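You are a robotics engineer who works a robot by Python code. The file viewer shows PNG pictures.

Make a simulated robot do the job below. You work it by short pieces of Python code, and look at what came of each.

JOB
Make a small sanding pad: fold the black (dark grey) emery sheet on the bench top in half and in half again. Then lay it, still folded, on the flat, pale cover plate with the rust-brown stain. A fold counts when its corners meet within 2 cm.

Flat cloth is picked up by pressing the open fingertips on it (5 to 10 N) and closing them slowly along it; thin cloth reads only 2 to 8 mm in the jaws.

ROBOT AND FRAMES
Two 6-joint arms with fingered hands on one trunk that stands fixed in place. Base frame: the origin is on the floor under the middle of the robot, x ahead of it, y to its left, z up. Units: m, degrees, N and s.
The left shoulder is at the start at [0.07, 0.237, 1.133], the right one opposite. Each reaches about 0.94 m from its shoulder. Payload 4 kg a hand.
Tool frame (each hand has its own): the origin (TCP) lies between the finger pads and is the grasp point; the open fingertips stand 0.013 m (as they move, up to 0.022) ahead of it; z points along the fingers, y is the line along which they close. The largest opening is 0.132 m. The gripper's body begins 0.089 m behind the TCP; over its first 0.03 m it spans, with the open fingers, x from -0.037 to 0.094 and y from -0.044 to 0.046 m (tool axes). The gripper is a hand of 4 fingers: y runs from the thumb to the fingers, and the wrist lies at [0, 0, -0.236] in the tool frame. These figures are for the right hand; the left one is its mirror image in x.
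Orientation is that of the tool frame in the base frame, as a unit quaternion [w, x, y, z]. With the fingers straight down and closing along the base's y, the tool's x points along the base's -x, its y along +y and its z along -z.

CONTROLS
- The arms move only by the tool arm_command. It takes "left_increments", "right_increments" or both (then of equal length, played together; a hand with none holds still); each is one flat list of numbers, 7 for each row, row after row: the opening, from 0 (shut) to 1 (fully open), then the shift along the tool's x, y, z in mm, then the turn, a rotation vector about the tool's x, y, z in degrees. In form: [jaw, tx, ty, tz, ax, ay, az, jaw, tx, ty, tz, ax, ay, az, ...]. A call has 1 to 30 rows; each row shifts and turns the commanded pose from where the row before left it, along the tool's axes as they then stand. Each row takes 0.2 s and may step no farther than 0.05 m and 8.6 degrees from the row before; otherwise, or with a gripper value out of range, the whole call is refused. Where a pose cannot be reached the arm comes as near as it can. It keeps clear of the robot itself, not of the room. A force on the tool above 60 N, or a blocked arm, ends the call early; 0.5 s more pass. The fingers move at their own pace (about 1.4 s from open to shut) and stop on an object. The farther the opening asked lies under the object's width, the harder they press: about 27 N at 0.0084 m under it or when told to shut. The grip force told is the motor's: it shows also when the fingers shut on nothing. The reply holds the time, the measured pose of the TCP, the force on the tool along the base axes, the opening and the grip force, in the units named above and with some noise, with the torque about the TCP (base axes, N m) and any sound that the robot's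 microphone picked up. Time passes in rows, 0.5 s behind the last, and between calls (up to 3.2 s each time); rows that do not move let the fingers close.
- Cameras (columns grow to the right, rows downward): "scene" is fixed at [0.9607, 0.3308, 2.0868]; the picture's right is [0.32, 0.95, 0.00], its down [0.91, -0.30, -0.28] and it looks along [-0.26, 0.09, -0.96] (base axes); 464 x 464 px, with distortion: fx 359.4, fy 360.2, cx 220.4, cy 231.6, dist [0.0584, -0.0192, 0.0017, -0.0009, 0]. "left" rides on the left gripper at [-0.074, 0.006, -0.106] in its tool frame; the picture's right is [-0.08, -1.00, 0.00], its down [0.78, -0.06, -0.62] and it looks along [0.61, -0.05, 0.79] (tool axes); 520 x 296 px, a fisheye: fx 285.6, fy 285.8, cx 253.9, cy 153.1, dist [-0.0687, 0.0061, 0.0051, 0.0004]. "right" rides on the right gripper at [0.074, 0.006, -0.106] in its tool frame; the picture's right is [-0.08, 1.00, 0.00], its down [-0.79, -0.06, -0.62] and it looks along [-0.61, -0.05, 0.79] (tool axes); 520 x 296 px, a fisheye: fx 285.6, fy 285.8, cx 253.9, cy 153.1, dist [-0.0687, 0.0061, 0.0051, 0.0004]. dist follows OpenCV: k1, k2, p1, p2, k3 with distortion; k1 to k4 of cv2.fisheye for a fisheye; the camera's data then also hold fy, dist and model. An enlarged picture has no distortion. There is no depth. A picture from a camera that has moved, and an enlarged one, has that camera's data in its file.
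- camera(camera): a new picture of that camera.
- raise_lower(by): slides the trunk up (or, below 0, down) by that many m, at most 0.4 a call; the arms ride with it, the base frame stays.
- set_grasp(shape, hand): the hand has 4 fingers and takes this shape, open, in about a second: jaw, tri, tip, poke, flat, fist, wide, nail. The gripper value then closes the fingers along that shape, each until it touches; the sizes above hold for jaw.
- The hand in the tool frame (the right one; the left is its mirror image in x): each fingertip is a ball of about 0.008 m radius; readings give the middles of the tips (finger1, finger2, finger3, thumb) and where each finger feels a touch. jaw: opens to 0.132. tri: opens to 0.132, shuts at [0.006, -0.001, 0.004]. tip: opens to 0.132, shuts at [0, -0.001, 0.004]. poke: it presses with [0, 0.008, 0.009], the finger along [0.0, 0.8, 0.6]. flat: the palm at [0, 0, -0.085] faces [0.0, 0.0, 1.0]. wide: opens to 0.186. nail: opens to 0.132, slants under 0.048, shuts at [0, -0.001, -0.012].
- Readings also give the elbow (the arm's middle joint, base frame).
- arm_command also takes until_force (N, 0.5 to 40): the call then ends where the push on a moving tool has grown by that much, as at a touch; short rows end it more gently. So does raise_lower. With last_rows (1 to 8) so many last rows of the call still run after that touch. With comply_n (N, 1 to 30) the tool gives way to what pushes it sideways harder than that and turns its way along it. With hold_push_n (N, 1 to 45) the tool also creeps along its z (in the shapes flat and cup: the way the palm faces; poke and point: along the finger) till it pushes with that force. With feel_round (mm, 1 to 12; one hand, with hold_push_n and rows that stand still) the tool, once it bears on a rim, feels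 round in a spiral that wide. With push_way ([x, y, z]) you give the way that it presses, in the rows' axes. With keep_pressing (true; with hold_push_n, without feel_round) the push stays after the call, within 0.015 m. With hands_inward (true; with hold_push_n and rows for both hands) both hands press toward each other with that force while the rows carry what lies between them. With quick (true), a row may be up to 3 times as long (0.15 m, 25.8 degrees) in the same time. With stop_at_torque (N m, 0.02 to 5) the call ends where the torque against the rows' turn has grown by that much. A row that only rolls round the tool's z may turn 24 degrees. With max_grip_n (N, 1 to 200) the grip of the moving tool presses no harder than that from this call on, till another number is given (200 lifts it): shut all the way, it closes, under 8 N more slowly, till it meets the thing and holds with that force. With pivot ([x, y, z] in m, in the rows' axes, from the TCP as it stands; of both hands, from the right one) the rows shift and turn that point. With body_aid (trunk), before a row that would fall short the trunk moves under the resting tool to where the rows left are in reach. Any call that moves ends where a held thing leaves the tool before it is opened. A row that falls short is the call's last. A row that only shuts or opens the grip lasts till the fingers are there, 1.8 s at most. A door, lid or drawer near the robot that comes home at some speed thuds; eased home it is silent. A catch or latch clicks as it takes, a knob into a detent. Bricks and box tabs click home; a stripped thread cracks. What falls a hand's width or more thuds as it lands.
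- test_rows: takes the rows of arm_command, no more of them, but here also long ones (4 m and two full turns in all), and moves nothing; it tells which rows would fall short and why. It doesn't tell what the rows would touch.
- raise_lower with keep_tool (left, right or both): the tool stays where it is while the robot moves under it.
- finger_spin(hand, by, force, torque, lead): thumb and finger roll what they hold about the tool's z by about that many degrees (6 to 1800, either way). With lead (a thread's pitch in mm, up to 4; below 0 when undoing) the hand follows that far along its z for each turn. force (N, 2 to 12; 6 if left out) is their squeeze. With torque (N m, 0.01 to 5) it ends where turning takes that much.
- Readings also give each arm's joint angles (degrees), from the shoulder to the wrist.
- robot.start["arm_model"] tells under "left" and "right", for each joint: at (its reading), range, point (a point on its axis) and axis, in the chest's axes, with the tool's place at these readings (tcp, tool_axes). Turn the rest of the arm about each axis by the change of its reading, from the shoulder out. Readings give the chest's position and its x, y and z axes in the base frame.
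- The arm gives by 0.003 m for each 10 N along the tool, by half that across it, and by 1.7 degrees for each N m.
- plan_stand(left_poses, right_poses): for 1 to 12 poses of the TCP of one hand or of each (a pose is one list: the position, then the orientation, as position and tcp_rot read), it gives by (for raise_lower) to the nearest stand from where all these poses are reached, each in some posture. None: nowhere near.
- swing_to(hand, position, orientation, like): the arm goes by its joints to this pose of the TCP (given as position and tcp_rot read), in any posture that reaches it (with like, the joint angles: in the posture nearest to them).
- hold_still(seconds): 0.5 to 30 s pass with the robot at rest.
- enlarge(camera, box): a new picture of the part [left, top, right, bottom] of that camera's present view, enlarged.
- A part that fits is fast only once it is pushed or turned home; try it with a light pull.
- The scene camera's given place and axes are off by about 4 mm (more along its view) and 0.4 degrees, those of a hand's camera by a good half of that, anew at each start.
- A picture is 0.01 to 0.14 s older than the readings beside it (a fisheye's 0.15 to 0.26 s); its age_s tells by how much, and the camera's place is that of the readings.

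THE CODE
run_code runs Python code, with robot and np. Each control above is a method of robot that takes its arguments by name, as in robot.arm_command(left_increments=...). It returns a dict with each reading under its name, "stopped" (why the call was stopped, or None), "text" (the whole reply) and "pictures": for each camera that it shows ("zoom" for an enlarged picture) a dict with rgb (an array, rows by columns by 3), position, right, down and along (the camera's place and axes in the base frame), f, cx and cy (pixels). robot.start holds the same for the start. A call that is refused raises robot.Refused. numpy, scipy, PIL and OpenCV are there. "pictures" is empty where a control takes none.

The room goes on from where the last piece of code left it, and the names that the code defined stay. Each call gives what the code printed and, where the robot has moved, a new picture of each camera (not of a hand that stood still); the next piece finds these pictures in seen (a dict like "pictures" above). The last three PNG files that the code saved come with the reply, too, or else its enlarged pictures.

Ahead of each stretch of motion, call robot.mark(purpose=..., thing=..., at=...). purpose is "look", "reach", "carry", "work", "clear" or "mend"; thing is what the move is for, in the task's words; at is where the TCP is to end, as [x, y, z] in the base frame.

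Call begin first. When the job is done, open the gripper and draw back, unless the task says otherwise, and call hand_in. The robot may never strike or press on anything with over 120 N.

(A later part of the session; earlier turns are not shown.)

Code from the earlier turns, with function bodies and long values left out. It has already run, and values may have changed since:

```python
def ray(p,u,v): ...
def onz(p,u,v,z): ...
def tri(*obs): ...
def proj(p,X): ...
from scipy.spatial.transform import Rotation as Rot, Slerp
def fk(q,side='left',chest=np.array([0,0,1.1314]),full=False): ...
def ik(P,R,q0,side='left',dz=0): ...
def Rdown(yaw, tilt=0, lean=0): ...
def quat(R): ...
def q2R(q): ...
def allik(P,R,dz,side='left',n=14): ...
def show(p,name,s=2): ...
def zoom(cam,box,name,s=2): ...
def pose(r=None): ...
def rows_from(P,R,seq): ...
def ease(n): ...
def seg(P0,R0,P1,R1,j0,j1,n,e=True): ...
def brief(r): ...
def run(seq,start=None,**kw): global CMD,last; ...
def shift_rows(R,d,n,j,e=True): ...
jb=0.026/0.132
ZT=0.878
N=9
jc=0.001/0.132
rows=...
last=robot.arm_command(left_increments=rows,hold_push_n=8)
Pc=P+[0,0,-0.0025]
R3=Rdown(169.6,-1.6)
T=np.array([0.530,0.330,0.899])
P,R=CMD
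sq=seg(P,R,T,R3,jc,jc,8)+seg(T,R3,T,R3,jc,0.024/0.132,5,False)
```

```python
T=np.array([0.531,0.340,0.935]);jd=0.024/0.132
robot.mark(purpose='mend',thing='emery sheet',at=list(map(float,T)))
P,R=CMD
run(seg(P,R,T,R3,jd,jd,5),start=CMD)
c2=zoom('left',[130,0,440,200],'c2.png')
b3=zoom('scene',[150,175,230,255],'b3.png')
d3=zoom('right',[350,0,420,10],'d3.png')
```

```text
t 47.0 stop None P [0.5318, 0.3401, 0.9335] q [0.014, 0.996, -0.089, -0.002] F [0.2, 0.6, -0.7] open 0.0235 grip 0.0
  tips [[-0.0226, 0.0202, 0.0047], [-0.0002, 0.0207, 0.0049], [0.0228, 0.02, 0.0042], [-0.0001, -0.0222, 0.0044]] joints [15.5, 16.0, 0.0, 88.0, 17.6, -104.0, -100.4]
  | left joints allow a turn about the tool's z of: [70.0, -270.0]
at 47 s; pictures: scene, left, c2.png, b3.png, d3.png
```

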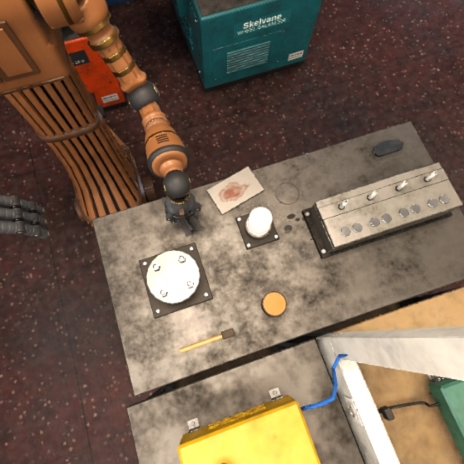

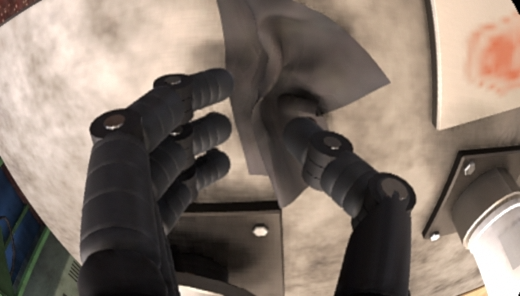

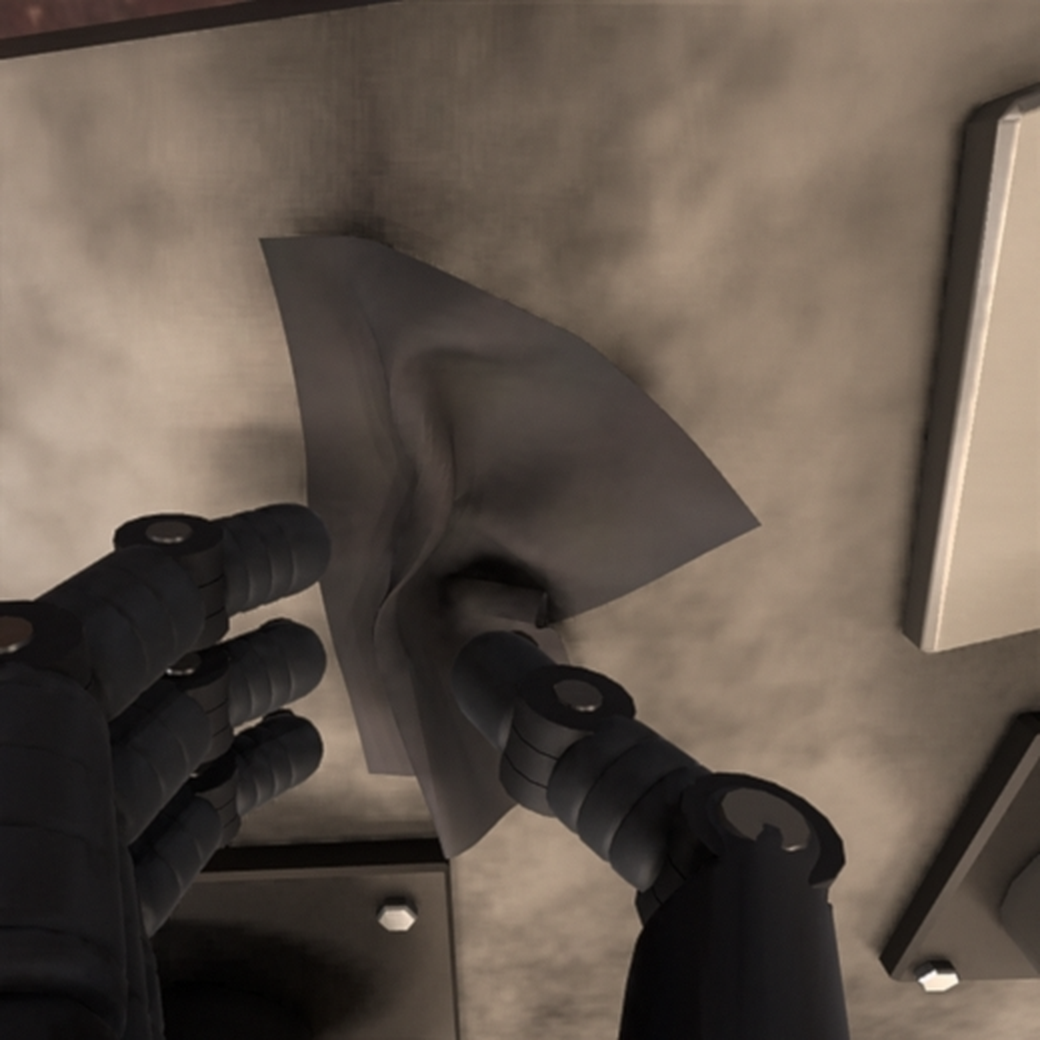

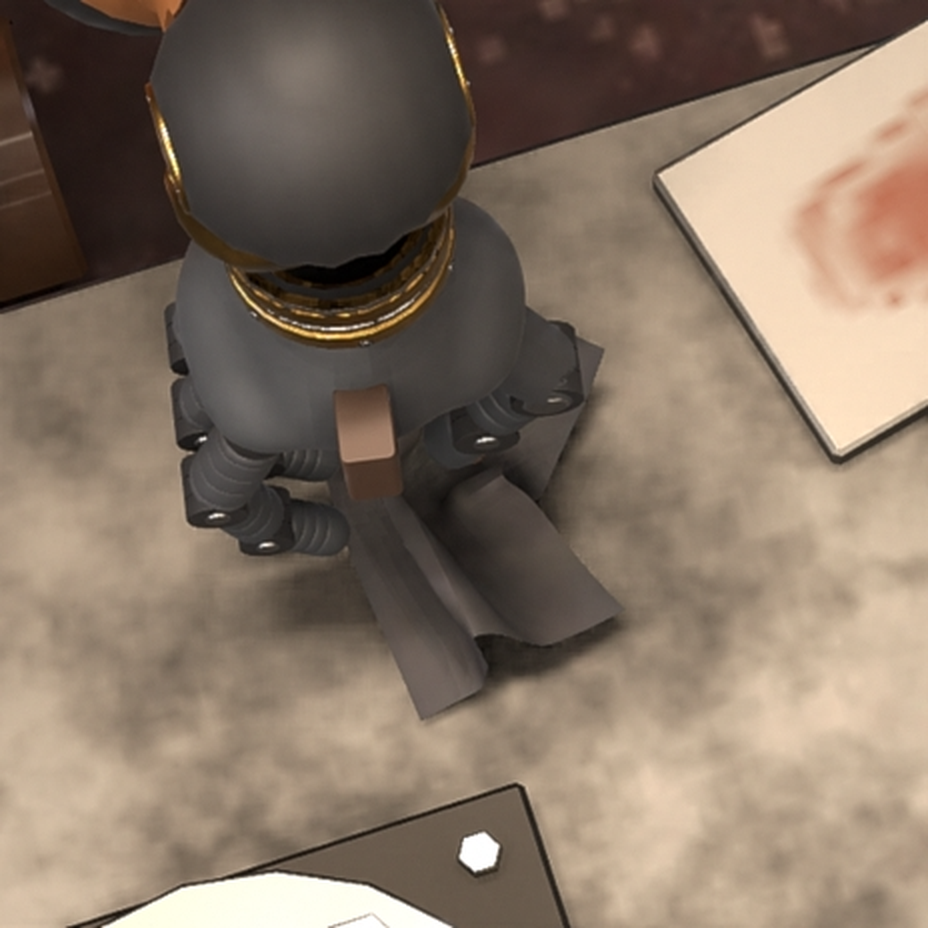

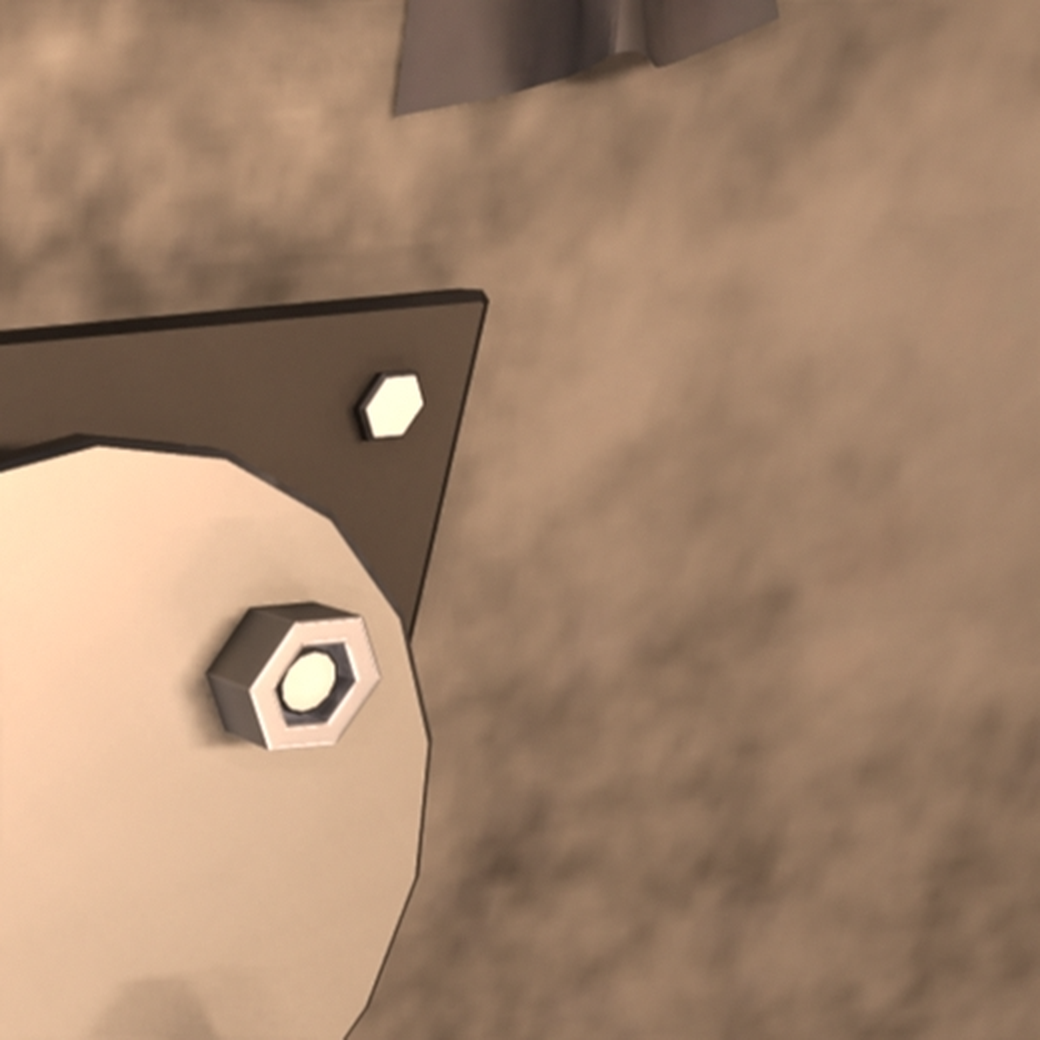

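```python
# calibrate scene and right camera against the left one with fixed bolt
print('bolt',onz(c2,396/2,915/2,ZT+.014),onz(b3,479/2,852/2,ZT+.014),onz(d3,393/2,404/2,ZT+.014))
print('plateC',onz(c2,936/2,650/2,ZT+.009),onz(b3,838/2,455/2,ZT+.009))
print('plateB',onz(c2,1017/2,120/2,ZT+.009),onz(b3,660/2,180/2,ZT+.009))
def adj(p,d):
    q=dict(p);q['position']=p['position']+np.array(d);return q
SC=[-0.004,0.004,0]
b3a=adj(b3,SC)
print('NL',tri((c2,761/2,524/2),(b3a,604/2,348/2)))
print('FR',tri((c2,370/2,772/2),(b3a,420/2,719/2)),tri((c2,370/2,772/2),(d3,394/2,115/2)))
print('FL',tri((d3,778/2,16/2),(b3a,621/2,607/2)))
print('apex',tri((c2,450/2,858/2),(b3a,480/2,636/2)))
print('pleat',tri((c2,555/2,630/2),(b3a,500/2,474/2)))
print('NR',onz(c2,260/2,238/2,ZT),'right edge',onz(c2,305/2,470/2,ZT),onz(c2,335/2,640/2,ZT),'valley',onz(b3a,540/2,500/2,ZT))
e1=zoom('left',[230,60,360,190],'e1.png')
```

```text
bolt [0.6572 0.333  0.892 ] [0.6571 0.328  0.892 ] [0.6494 0.3315 0.892 ]
plateC [0.5644 0.4775 0.887 ] [0.5721 0.4679 0.887 ]
plateB [0.4598 0.4521 0.887 ] [0.4695 0.4443 0.887 ]
NL (array([0.5187, 0.4155, 0.9061]), [0.002, 0.002])
FR (array([0.6044, 0.3282, 0.8765]), [0.0009, 0.0009]) (array([0.6013, 0.3275, 0.8778]), [0.0024, 0.0024])
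FL (array([0.5912, 0.3956, 0.8842]), [0.0013, 0.0013])
apex (array([0.5981, 0.352 , 0.9187]), [0.0005, 0.0005])
pleat (array([0.5444, 0.3763, 0.8979]), [0.0038, 0.0038])
NR [0.4636 0.3232 0.878 ] right edge [0.5083 0.3245 0.878 ] [0.5543 0.325  0.878 ] valley [0.5501 0.3822 0.878 ]
at 47 s; pictures: e1.png
```

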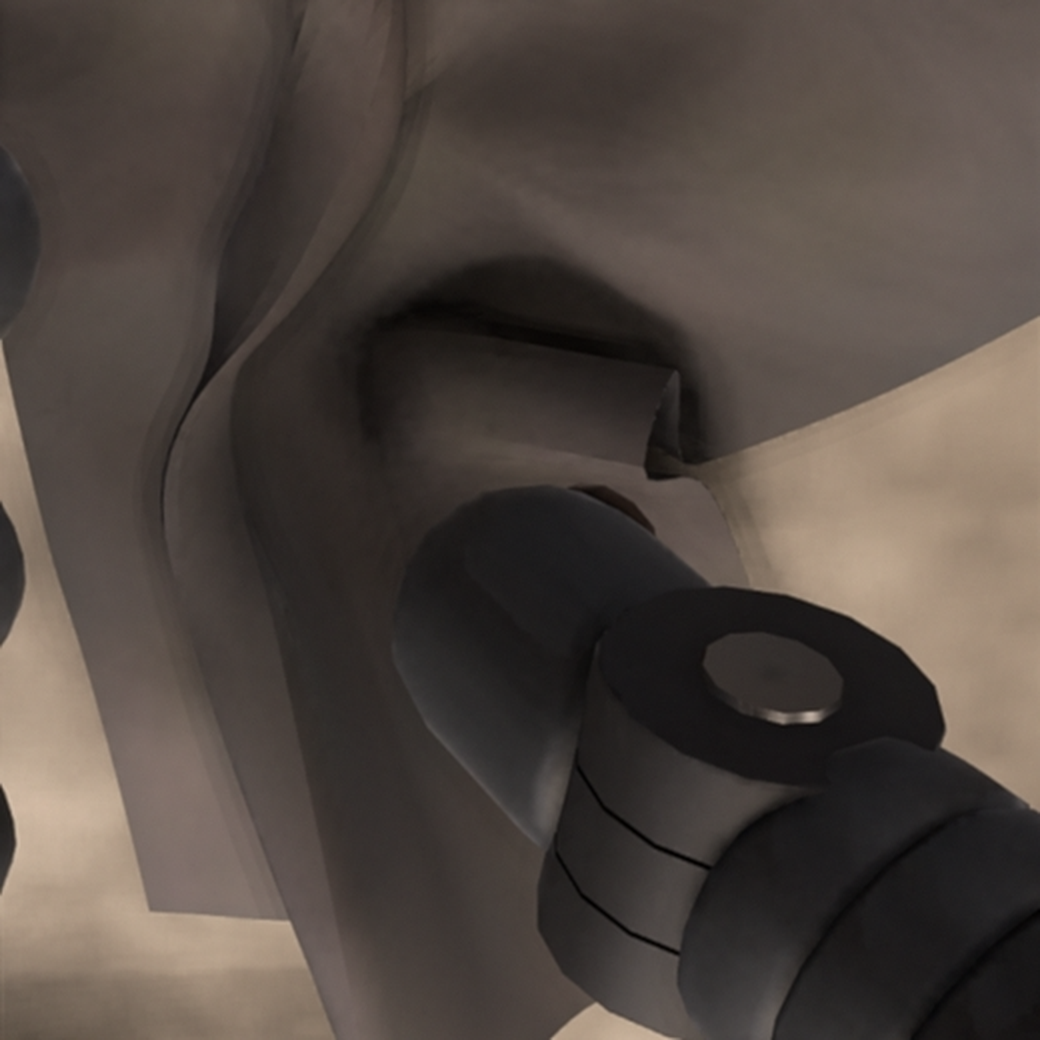

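```python
last=robot.hold_still(seconds=4)
c3=zoom('left',[130,0,440,200],'c3.png')
d=np.abs(c3['rgb'].astype(int)-c2['rgb']).mean(2);print(d.mean(),(d>25).sum())
```

```text
6.444042159763313 4267
at 51 s; pictures: scene, c3.png
```

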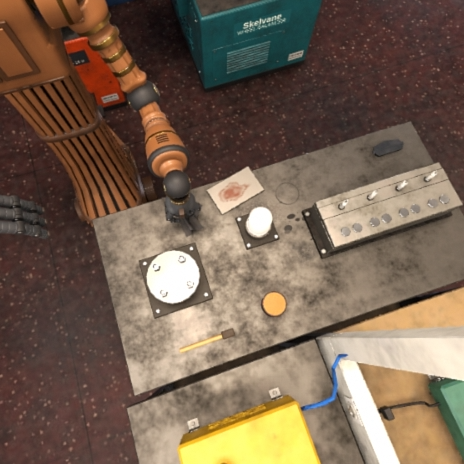

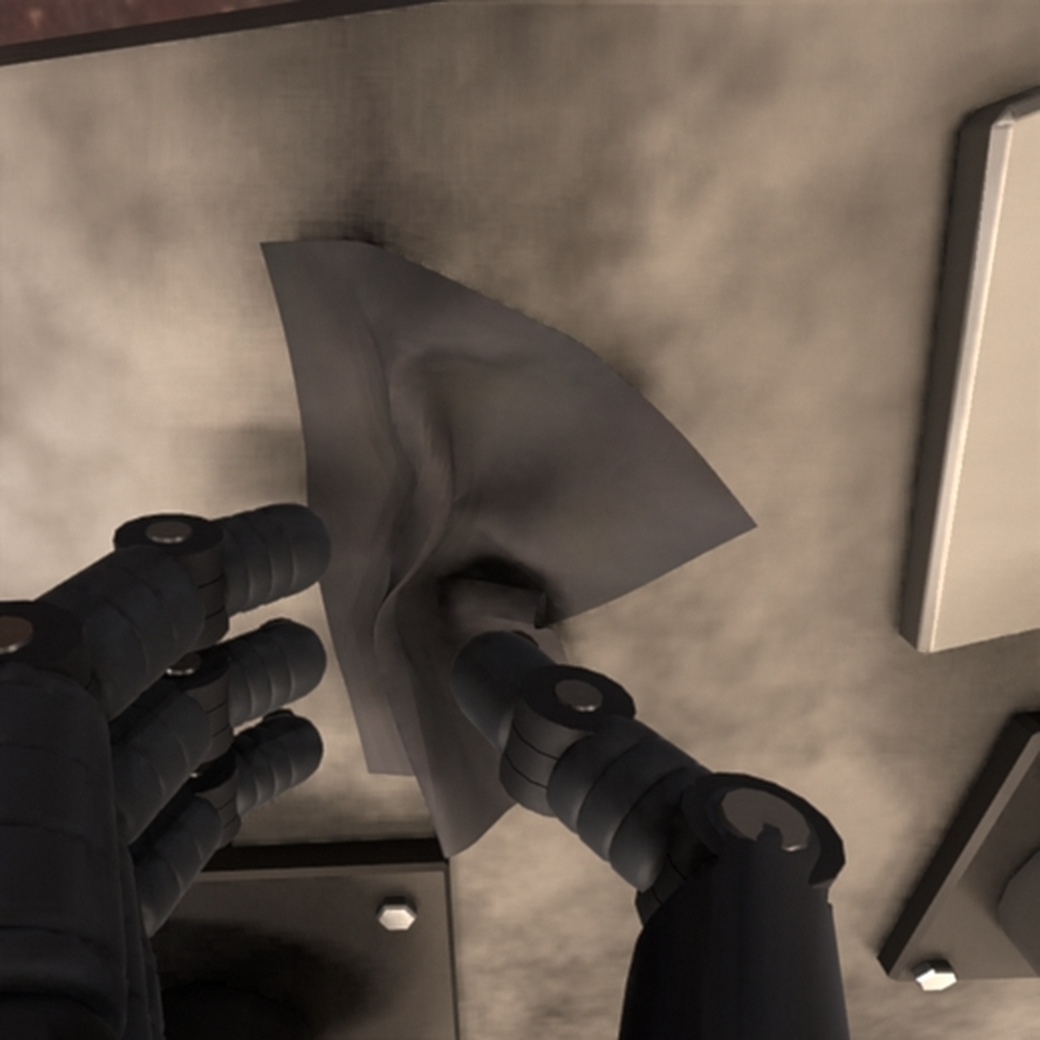

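```python
b3a=adj(b3,[-0.007,0.005,0])
print('left valley far',tri((d3,657/2,66/2),(b3a,540/2,645/2)))
for n,(u,v) in dict(lv=(540,645),lv2=(450,535),le=(500,474),le2=(560,540),FL=(621,607),rv=(482,690),FR=(420,719),re=(350,560)).items():
    print(n,onz(b3a,u/2,v/2,0.882),onz(b3a,u/2,v/2,0.892))
print('pleat crest',onz(e1,676/2,370/2,0.895),onz(e1,380/2,330/2,0.89),'base',onz(e1,700/2,465/2,0.88),onz(e1,650/2,478/2,.88))
e2=zoom('scene',[175,205,215,245],'e2.png')
```

```text
left valley far (array([0.5962, 0.3689, 0.895 ]), [0.0, 0.0])
lv [0.5923 0.3693 0.882 ] [0.5953 0.369  0.892 ]
lv2 [0.5505 0.3538 0.882 ] [0.5538 0.3537 0.892 ]
le [0.5367 0.374  0.882 ] [0.5401 0.3737 0.892 ]
le2 [0.5626 0.3849 0.882 ] [0.5658 0.3845 0.892 ]
FL [0.5886 0.396  0.882 ] [0.5917 0.3955 0.892 ]
rv [0.6002 0.3486 0.882 ] [0.6031 0.3485 0.892 ]
FR [0.6029 0.3283 0.882 ] [0.6058 0.3284 0.892 ]
re [0.5485 0.3228 0.882 ] [0.5519 0.3229 0.892 ]
pleat crest [0.5352 0.378  0.895 ] [0.5324 0.3555 0.89  ] base [0.5528 0.3832 0.88  ] [0.5538 0.3789 0.88  ]
at 51 s; pictures: e2.png
```

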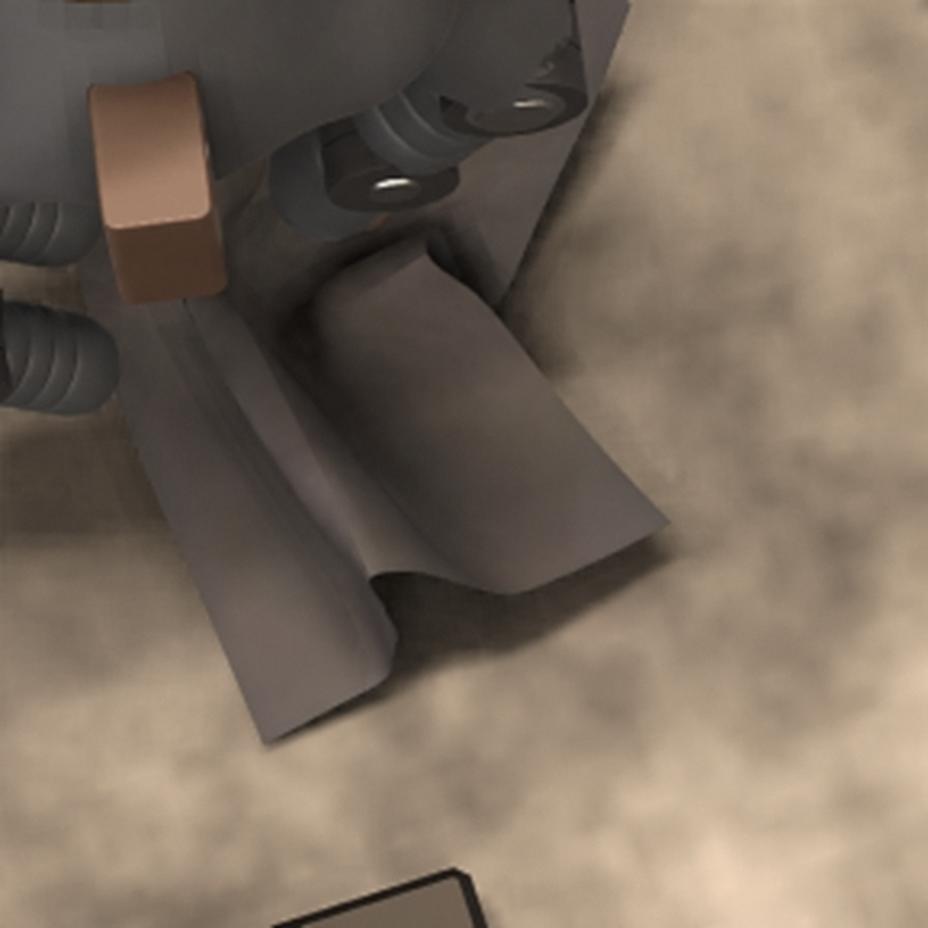

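```python
R4=Rdown(181,-1.0);je=0.026/0.132
A=np.array([0.573,0.3555,0.932]);B=np.array([0.574,0.3555,0.898])
robot.mark(purpose='mend',thing='emery sheet',at=[0.574,0.378,0.894])
P,R=CMD
run(seg(P,R,A,R4,jd,je,5)+seg(A,R4,B,R4,je,je,6),start=CMD)
c2=zoom('left',[130,0,440,200],'c2.png')
```

```text
t 53.7 stop None P [0.5724, 0.3546, 0.8972] q [0.009, 1.0, 0.008, -0.002] F [-0.3, 0.2, 0.5] open 0.0252 grip 0.1
  tips [[-0.0227, 0.0217, 0.0054], [0.0001, 0.0204, 0.0047], [0.0234, 0.0203, 0.006], [-0.0001, -0.0222, 0.0044]] joints [22.7, 14.4, 0.0, 71.8, 14.4, -95.3, -93.5]
  | left joints allow a turn about the tool's z of: [70.0, -260.0]
at 54 s; pictures: scene, left, c2.png
```

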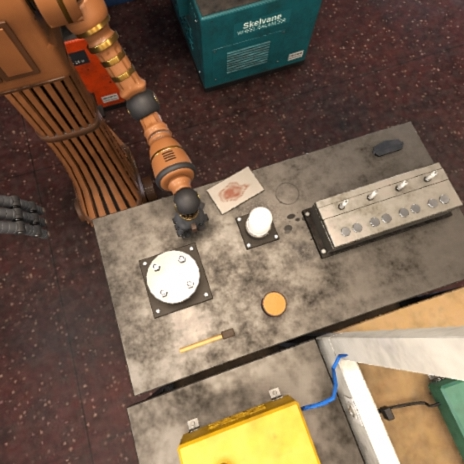

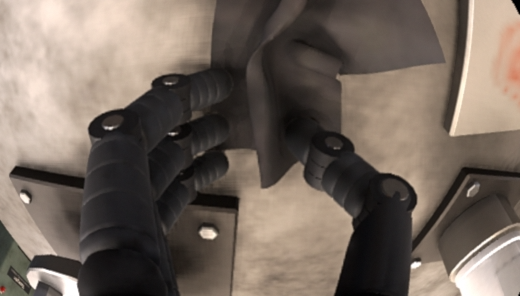

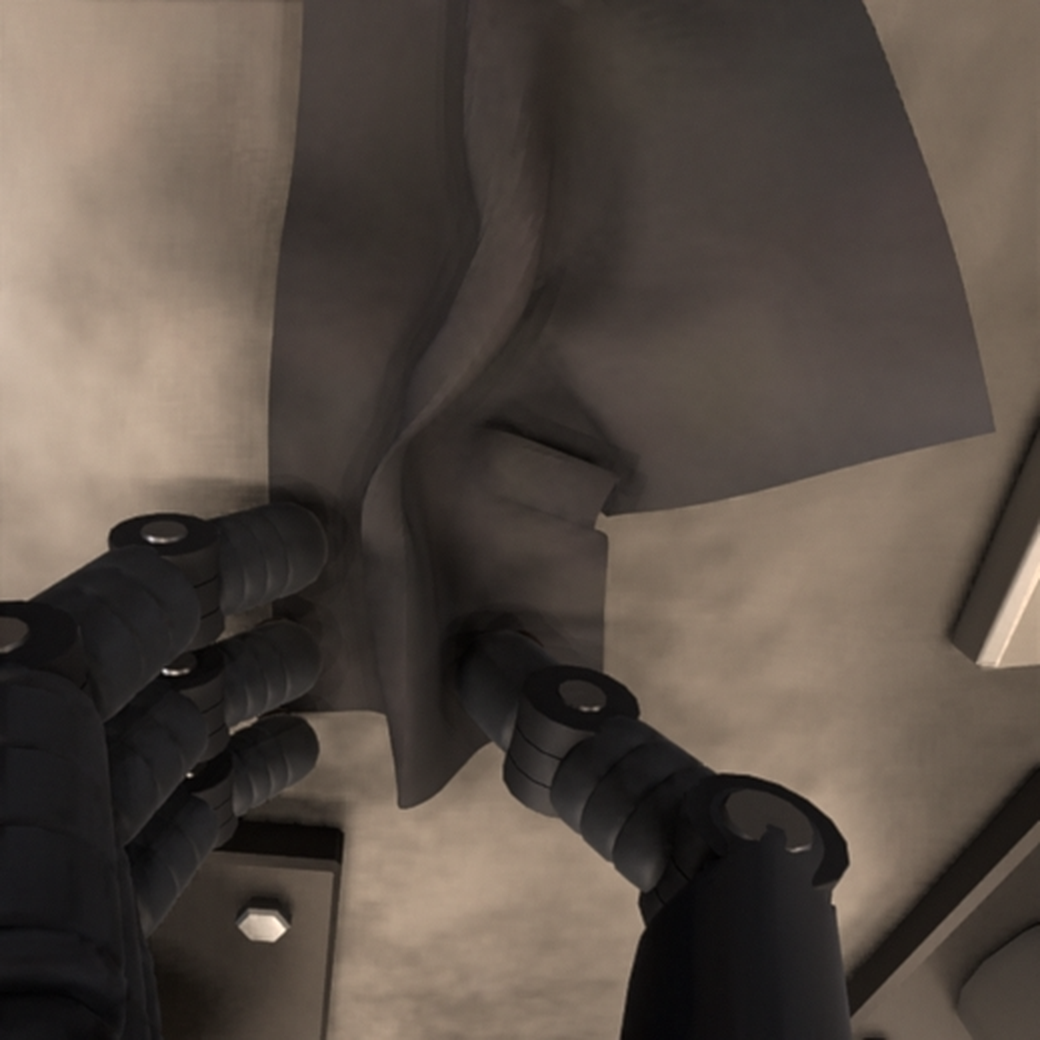

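```python
P,R=pose()
rows=[]
for i in range(5): rows+=[je,0,0,0,0,0,0]
N=12;jf=0.072/0.132
t=R.T@np.array([0,0.020,0])*1000/N
for i in range(N): rows+=[je+(jf-je)*(i+1)/N,*map(float,t),0,0,0]
last=robot.arm_command(left_increments=rows,hold_push_n=9);brief(last);print(last['left_ft_torque'])
c2=zoom('left',[100,0,440,200],'c2.png')
b3=zoom('scene',[150,175,240,265],'b3.png')
```

```text
t 57.6 stop None P [0.5752, 0.3747, 0.8941] q [0.005, 1.0, 0.008, 0.002] F [-0.3, -1.8, 9.2] open 0.0743 grip 7.5
  tips [[-0.0229, 0.0438, 0.0048], [-0.0005, 0.0436, 0.0056], [0.0227, 0.0443, 0.0043], [0.0001, -0.0495, 0.0039]] joints [23.1, 16.2, 0.0, 69.7, 15.5, -93.4, -94.6]
  | left_touch: [-, [-0.0029, 0.0458, 0.0141], [0.0213, 0.047, 0.014], [-0.0026, -0.0554, 0.0129]]
  | left joints allow a turn about the tool's z of: [70.0, -260.0]
[0.41, -0.02, -0.01]
at 58 s; pictures: scene, left, c2.png, b3.png
```

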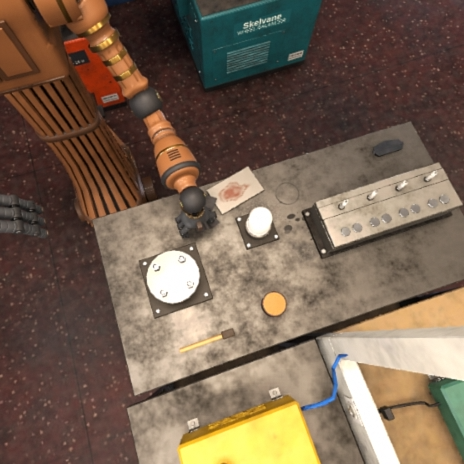

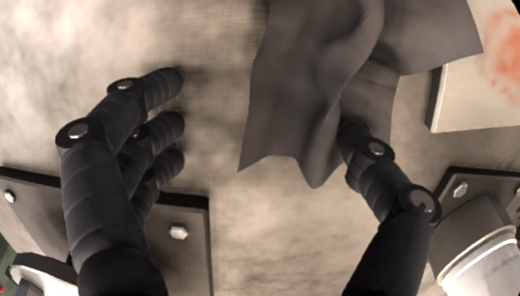

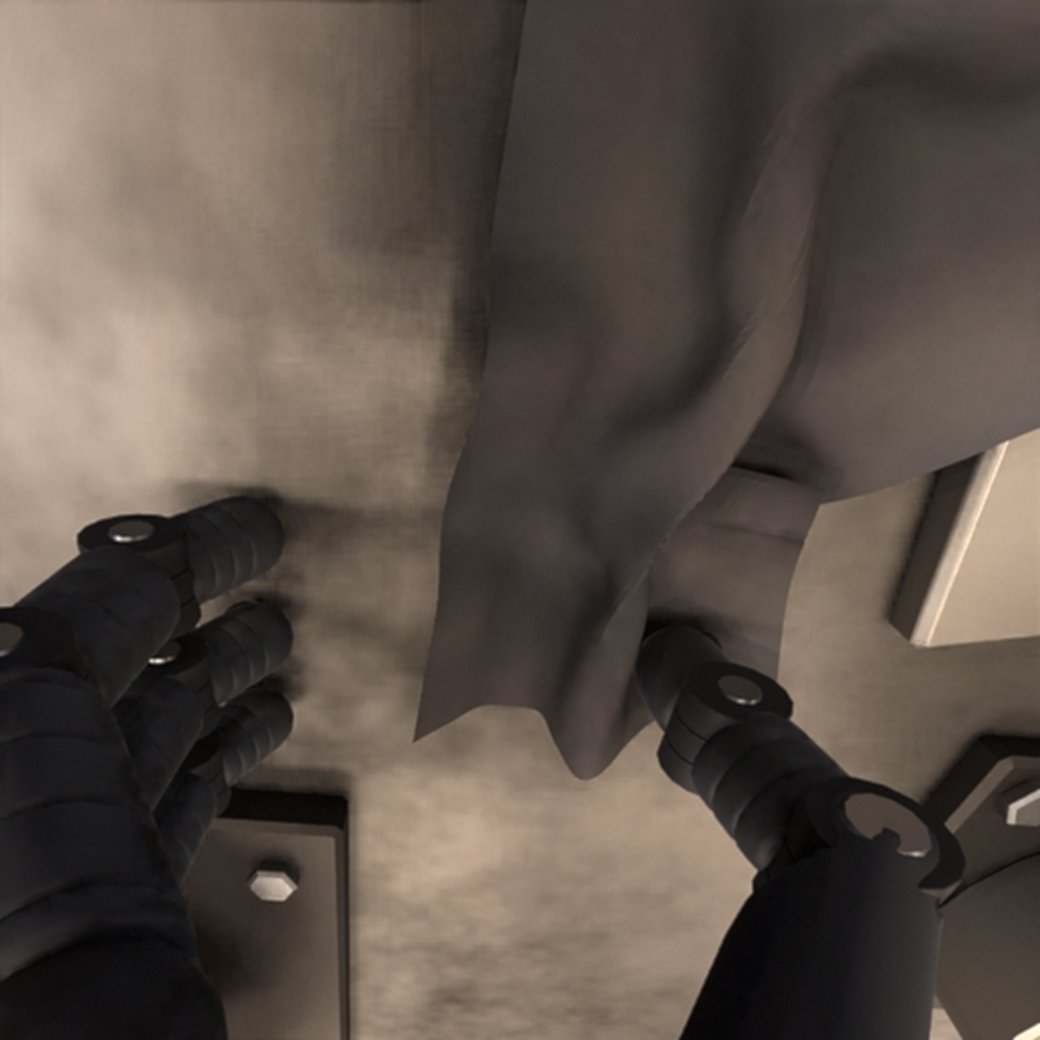

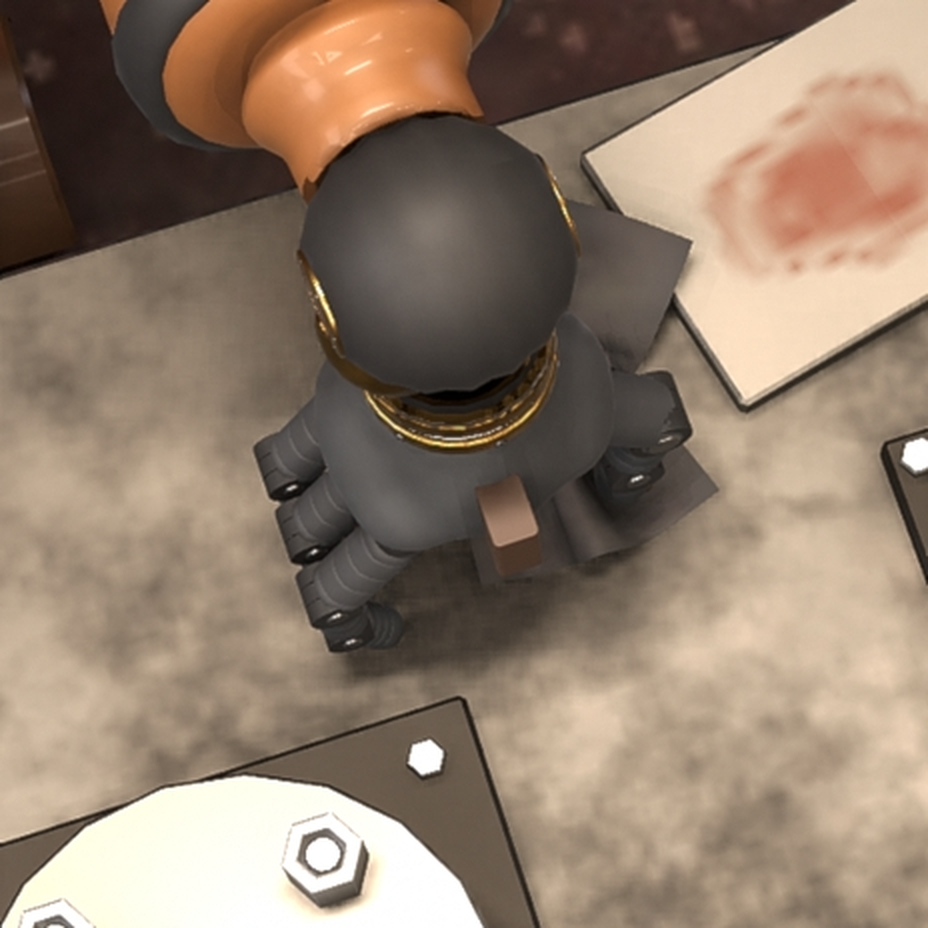

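```python
def cmd_est(r=None):
    r=r or last
    P,R=pose(r);F=np.array(r['left_contact_force']);T=np.array(r['left_ft_torque'])
    Ft=R.T@F
    return P-R@(Ft*np.array([.00015,.00015,.0003])), Rot.from_rotvec(-np.radians(1.7)*T).as_matrix()@R
Pc,Rc=cmd_est()
R5=Rdown(181,0);jg=0.034/0.132
robot.mark(purpose='mend',thing='emery sheet',at=[0.565,0.397,0.935])
A=Pc+[0,0,0.03];B=np.array([0.565,0.397,0.935])
run(seg(Pc,Rc,A,R5,jf,jf,3)+seg(A,R5,B,R5,jf,jg,4),start=(Pc,Rc))
c2=zoom('left',[130,0,440,200],'c2.png')
b3=zoom('scene',[160,175,240,255],'b3.png')
d3=zoom('right',[365,0,435,10],'d3.png')
```

```text
t 58.4 stop stopped in row 2 (left hand): the held thing left the tool; the commanded pose is now the measured one P [0.5737, 0.3755, 0.895] q [0.003, 1.0, 0.008, 0.001] F [-0.3, 0.0, 0.0] open 0.0706 grip 0.0
  tips [[-0.0237, 0.043, 0.0042], [-0.0006, 0.0431, 0.005], [0.0227, 0.0434, 0.0052], [-0.0002, -0.0452, 0.0045]] joints [22.9, 16.2, 0.0, 70.4, 15.2, -93.9, -94.5]
  | left joints allow a turn about the tool's z of: [70.0, -260.0]
  | stopped in row 2 (left hand): the held thing left the tool; the commanded pose is now the measured one
at 58 s; pictures: scene, left, c2.png, b3.png, d3.png
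```

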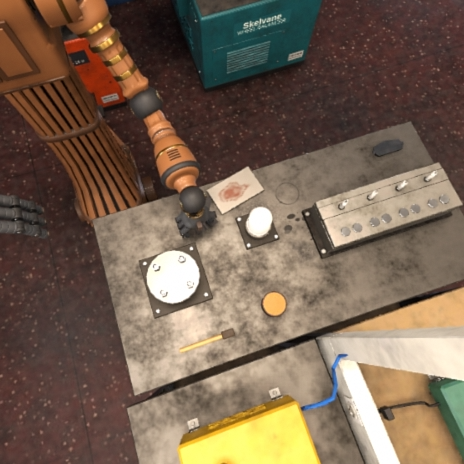

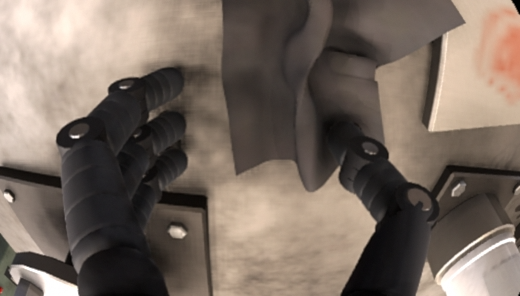

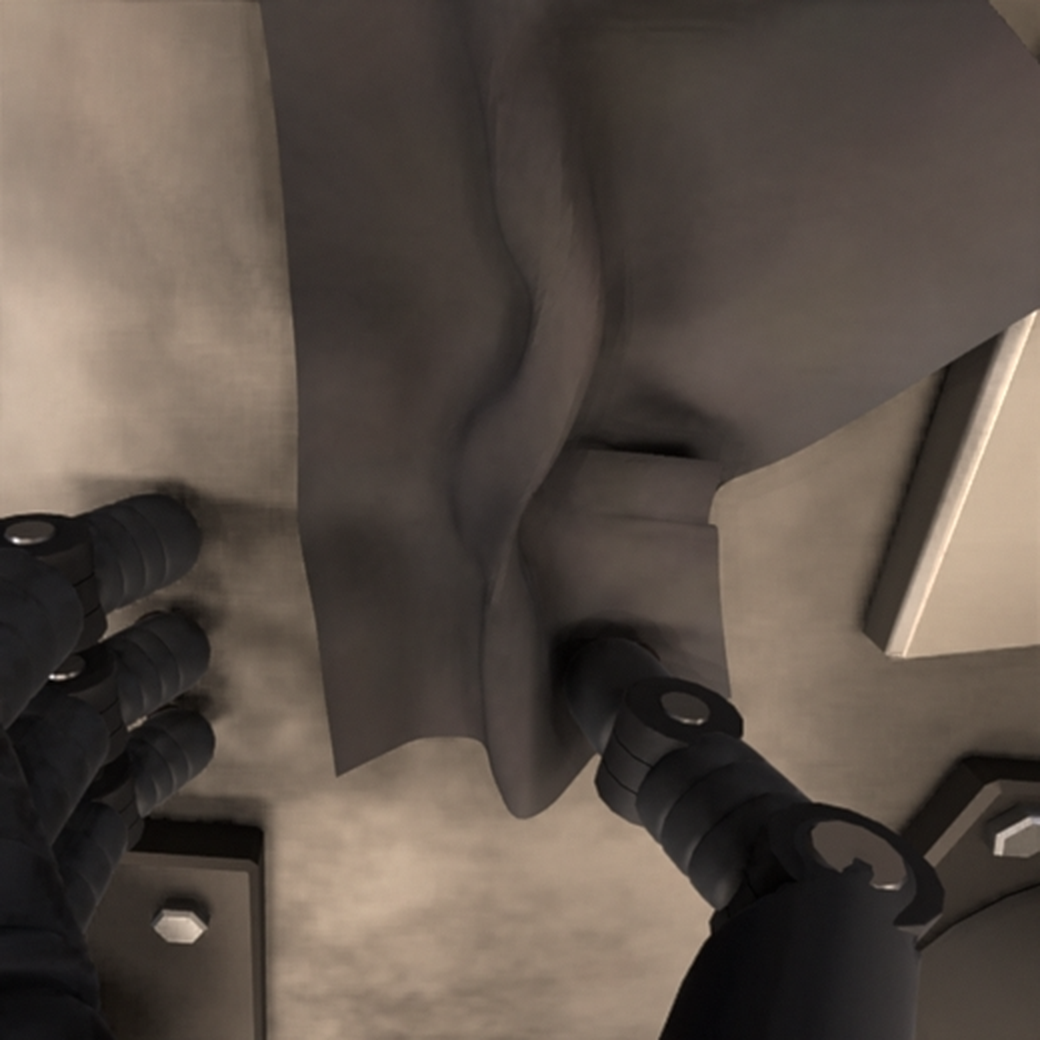

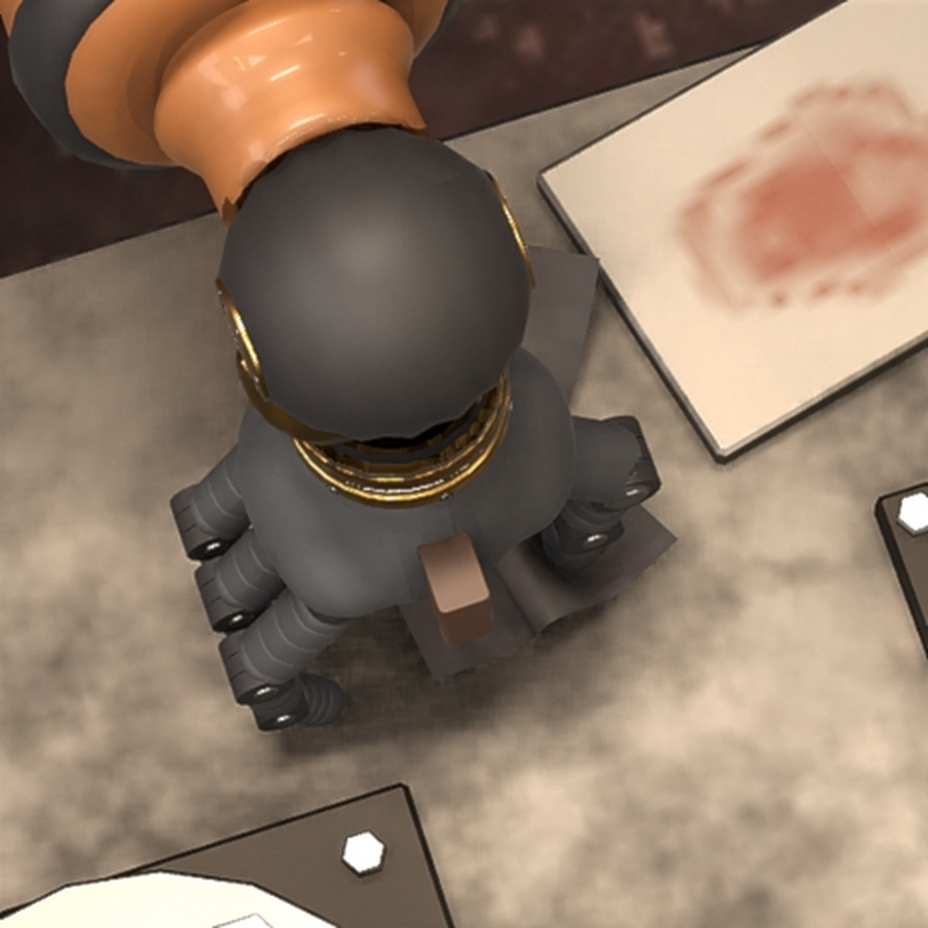

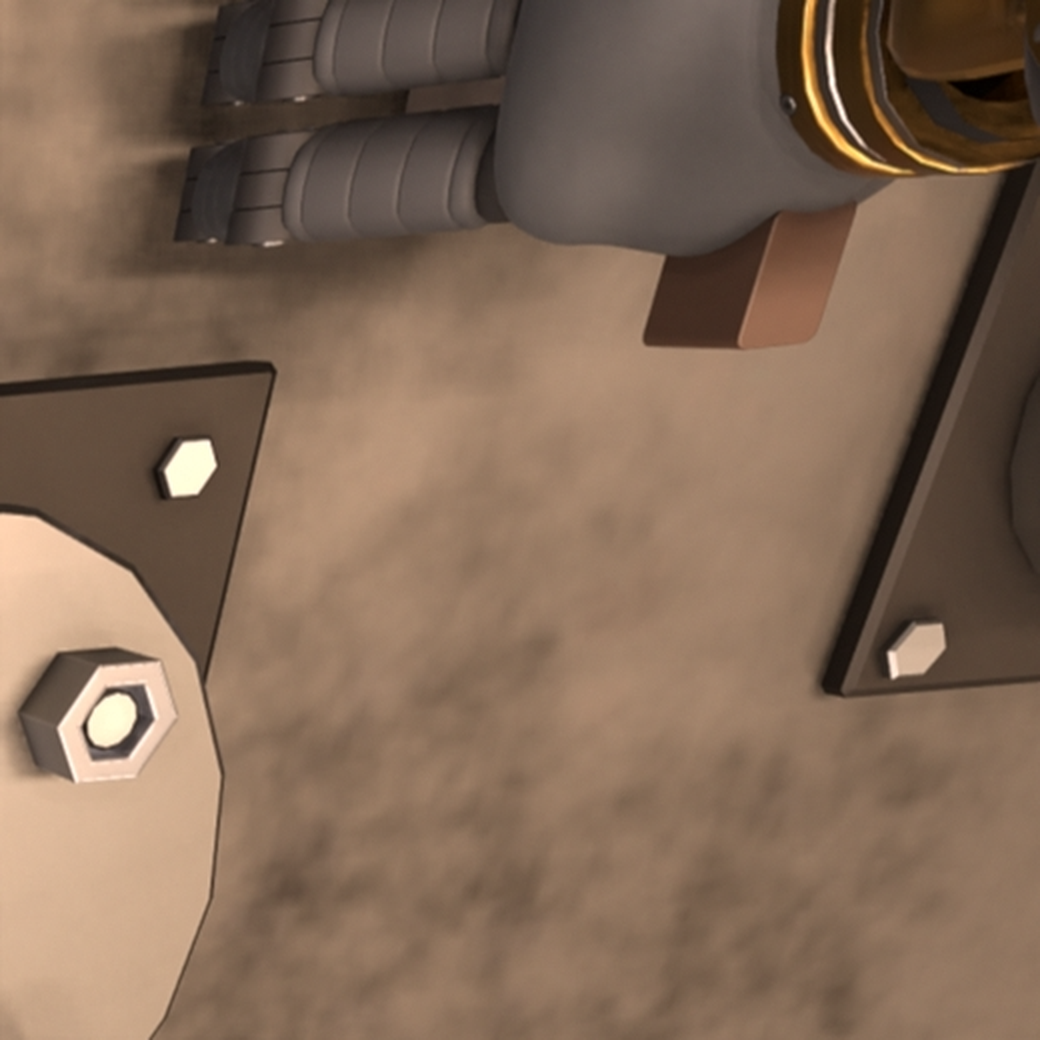

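```python
for n,(u,v,z) in dict(e0=(262,0,.88),e1=(296,350,.88),e2=(300,520,.882),FR=(336,776,.888),v0=(470,30,.88),v1=(520,300,.88),v2=(455,490,.88),v3=(480,650,.88),fe=(440,738,.88),le1=(720,490,.88),le2=(718,525,.885),le3=(730,695,.884),pl=(585,450,.89),pl2=(718,462,.89)).items():
    print(n,onz(c2,u/2,v/2,z))
b3a=adj(b3,[-0.007,0.005,0])
print('FL',onz(b3a,678/2,539/2,.884),'NL',onz(b3a,598/2,259/2,.9),'FR',tri((b3a,440/2,682/2),(c2,336/2,776/2)))
c3=zoom('left',[180,0,480,60],'c3.png')
```

```text
e0 [0.4855 0.353  0.88  ]
e1 [0.524  0.3578 0.88  ]
e2 [0.551  0.3592 0.882 ]
FR [0.607 0.369 0.888]
v0 [0.4858 0.379  0.88  ]
v1 [0.514  0.3915 0.88  ]
v2 [0.5437 0.3863 0.88  ]
v3 [0.5763 0.3967 0.88  ]
fe [0.6004 0.3919 0.88  ]
le1 [0.5393 0.4329 0.88  ]
le2 [0.5437 0.4324 0.885 ]
le3 [0.5797 0.4498 0.884 ]
pl [0.532  0.4042 0.89  ]
pl2 [0.5318 0.4257 0.89  ]
FL [0.5854 0.4521 0.884 ] NL [0.4976 0.4557 0.9   ] FR (array([0.6067, 0.3696, 0.8884]), [0.0006, 0.0006])
at 58 s; pictures: c3.png
```

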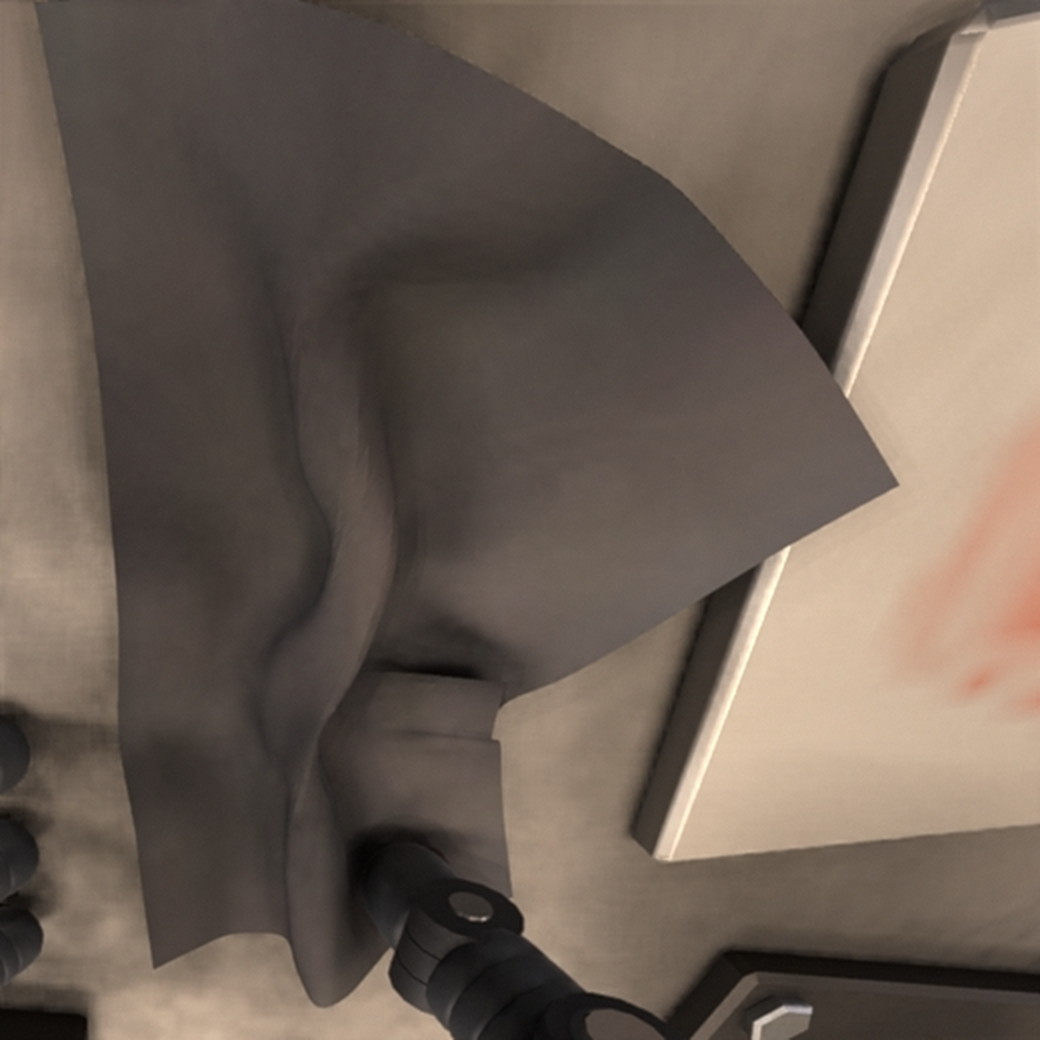

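```python
P,R=pose()
R5=Rdown(187,-0.4);jg=0.034/0.132
Tg=np.array([0.564,0.403,0.898])
robot.mark(purpose='mend',thing='emery sheet',at=list(map(float,Tg)))
A=P+[0,0.004,0.024];B=Tg+[0,0,0.024]
run(seg(P,R,A,R,jf,jf,3)+seg(A,R,B,R5,jf,jg,5)+seg(B,R5,Tg,R5,jg,jg,4))
last=robot.arm_command(left_increments=[jg,0,0,0,0,0,0]*7,hold_push_n=16);brief(last);print(last['left_ft_torque'])
c2=zoom('left',[130,0,440,200],'c2.png')
```

```text
t 61.2 stop None P [0.5638, 0.4018, 0.8977] q [0.001, 0.998, 0.06, 0.001] F [-0.6, -1.2, 0.8] open 0.0344 grip 0.2
  tips [[-0.0232, 0.0251, 0.0054], [0.0, 0.025, 0.005], [0.0233, 0.0249, 0.0045], [-0.0003, -0.0263, 0.003]] joints [21.6, 19.5, 0.0, 71.3, 18.4, -93.7, -89.2]
  | left joints allow a turn about the tool's z of: [80.0, -260.0]
t 62.7 stop None P [0.5643, 0.4019, 0.8945] q [0.0, 0.998, 0.061, 0.003] F [-2.5, 0.5, 17.4] open 0.034 grip 0.1
  tips [[-0.0232, 0.0251, 0.0054], [0.0, 0.025, 0.005], [0.0233, 0.0249, 0.0045], [0.0, -0.0259, 0.0045]] joints [21.9, 19.3, 0.0, 70.1, 18.1, -92.7, -89.6]
  | left_mean force: [-1.59, -0.09, 12.59]
  | left_touch: [-, -, -, [-0.0032, -0.0306, 0.0143]]
  | left joints allow a turn about the tool's z of: [80.0, -260.0]
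[-0.01, 0.09, 0.0]
at 63 s; pictures: scene, left, c2.png
```

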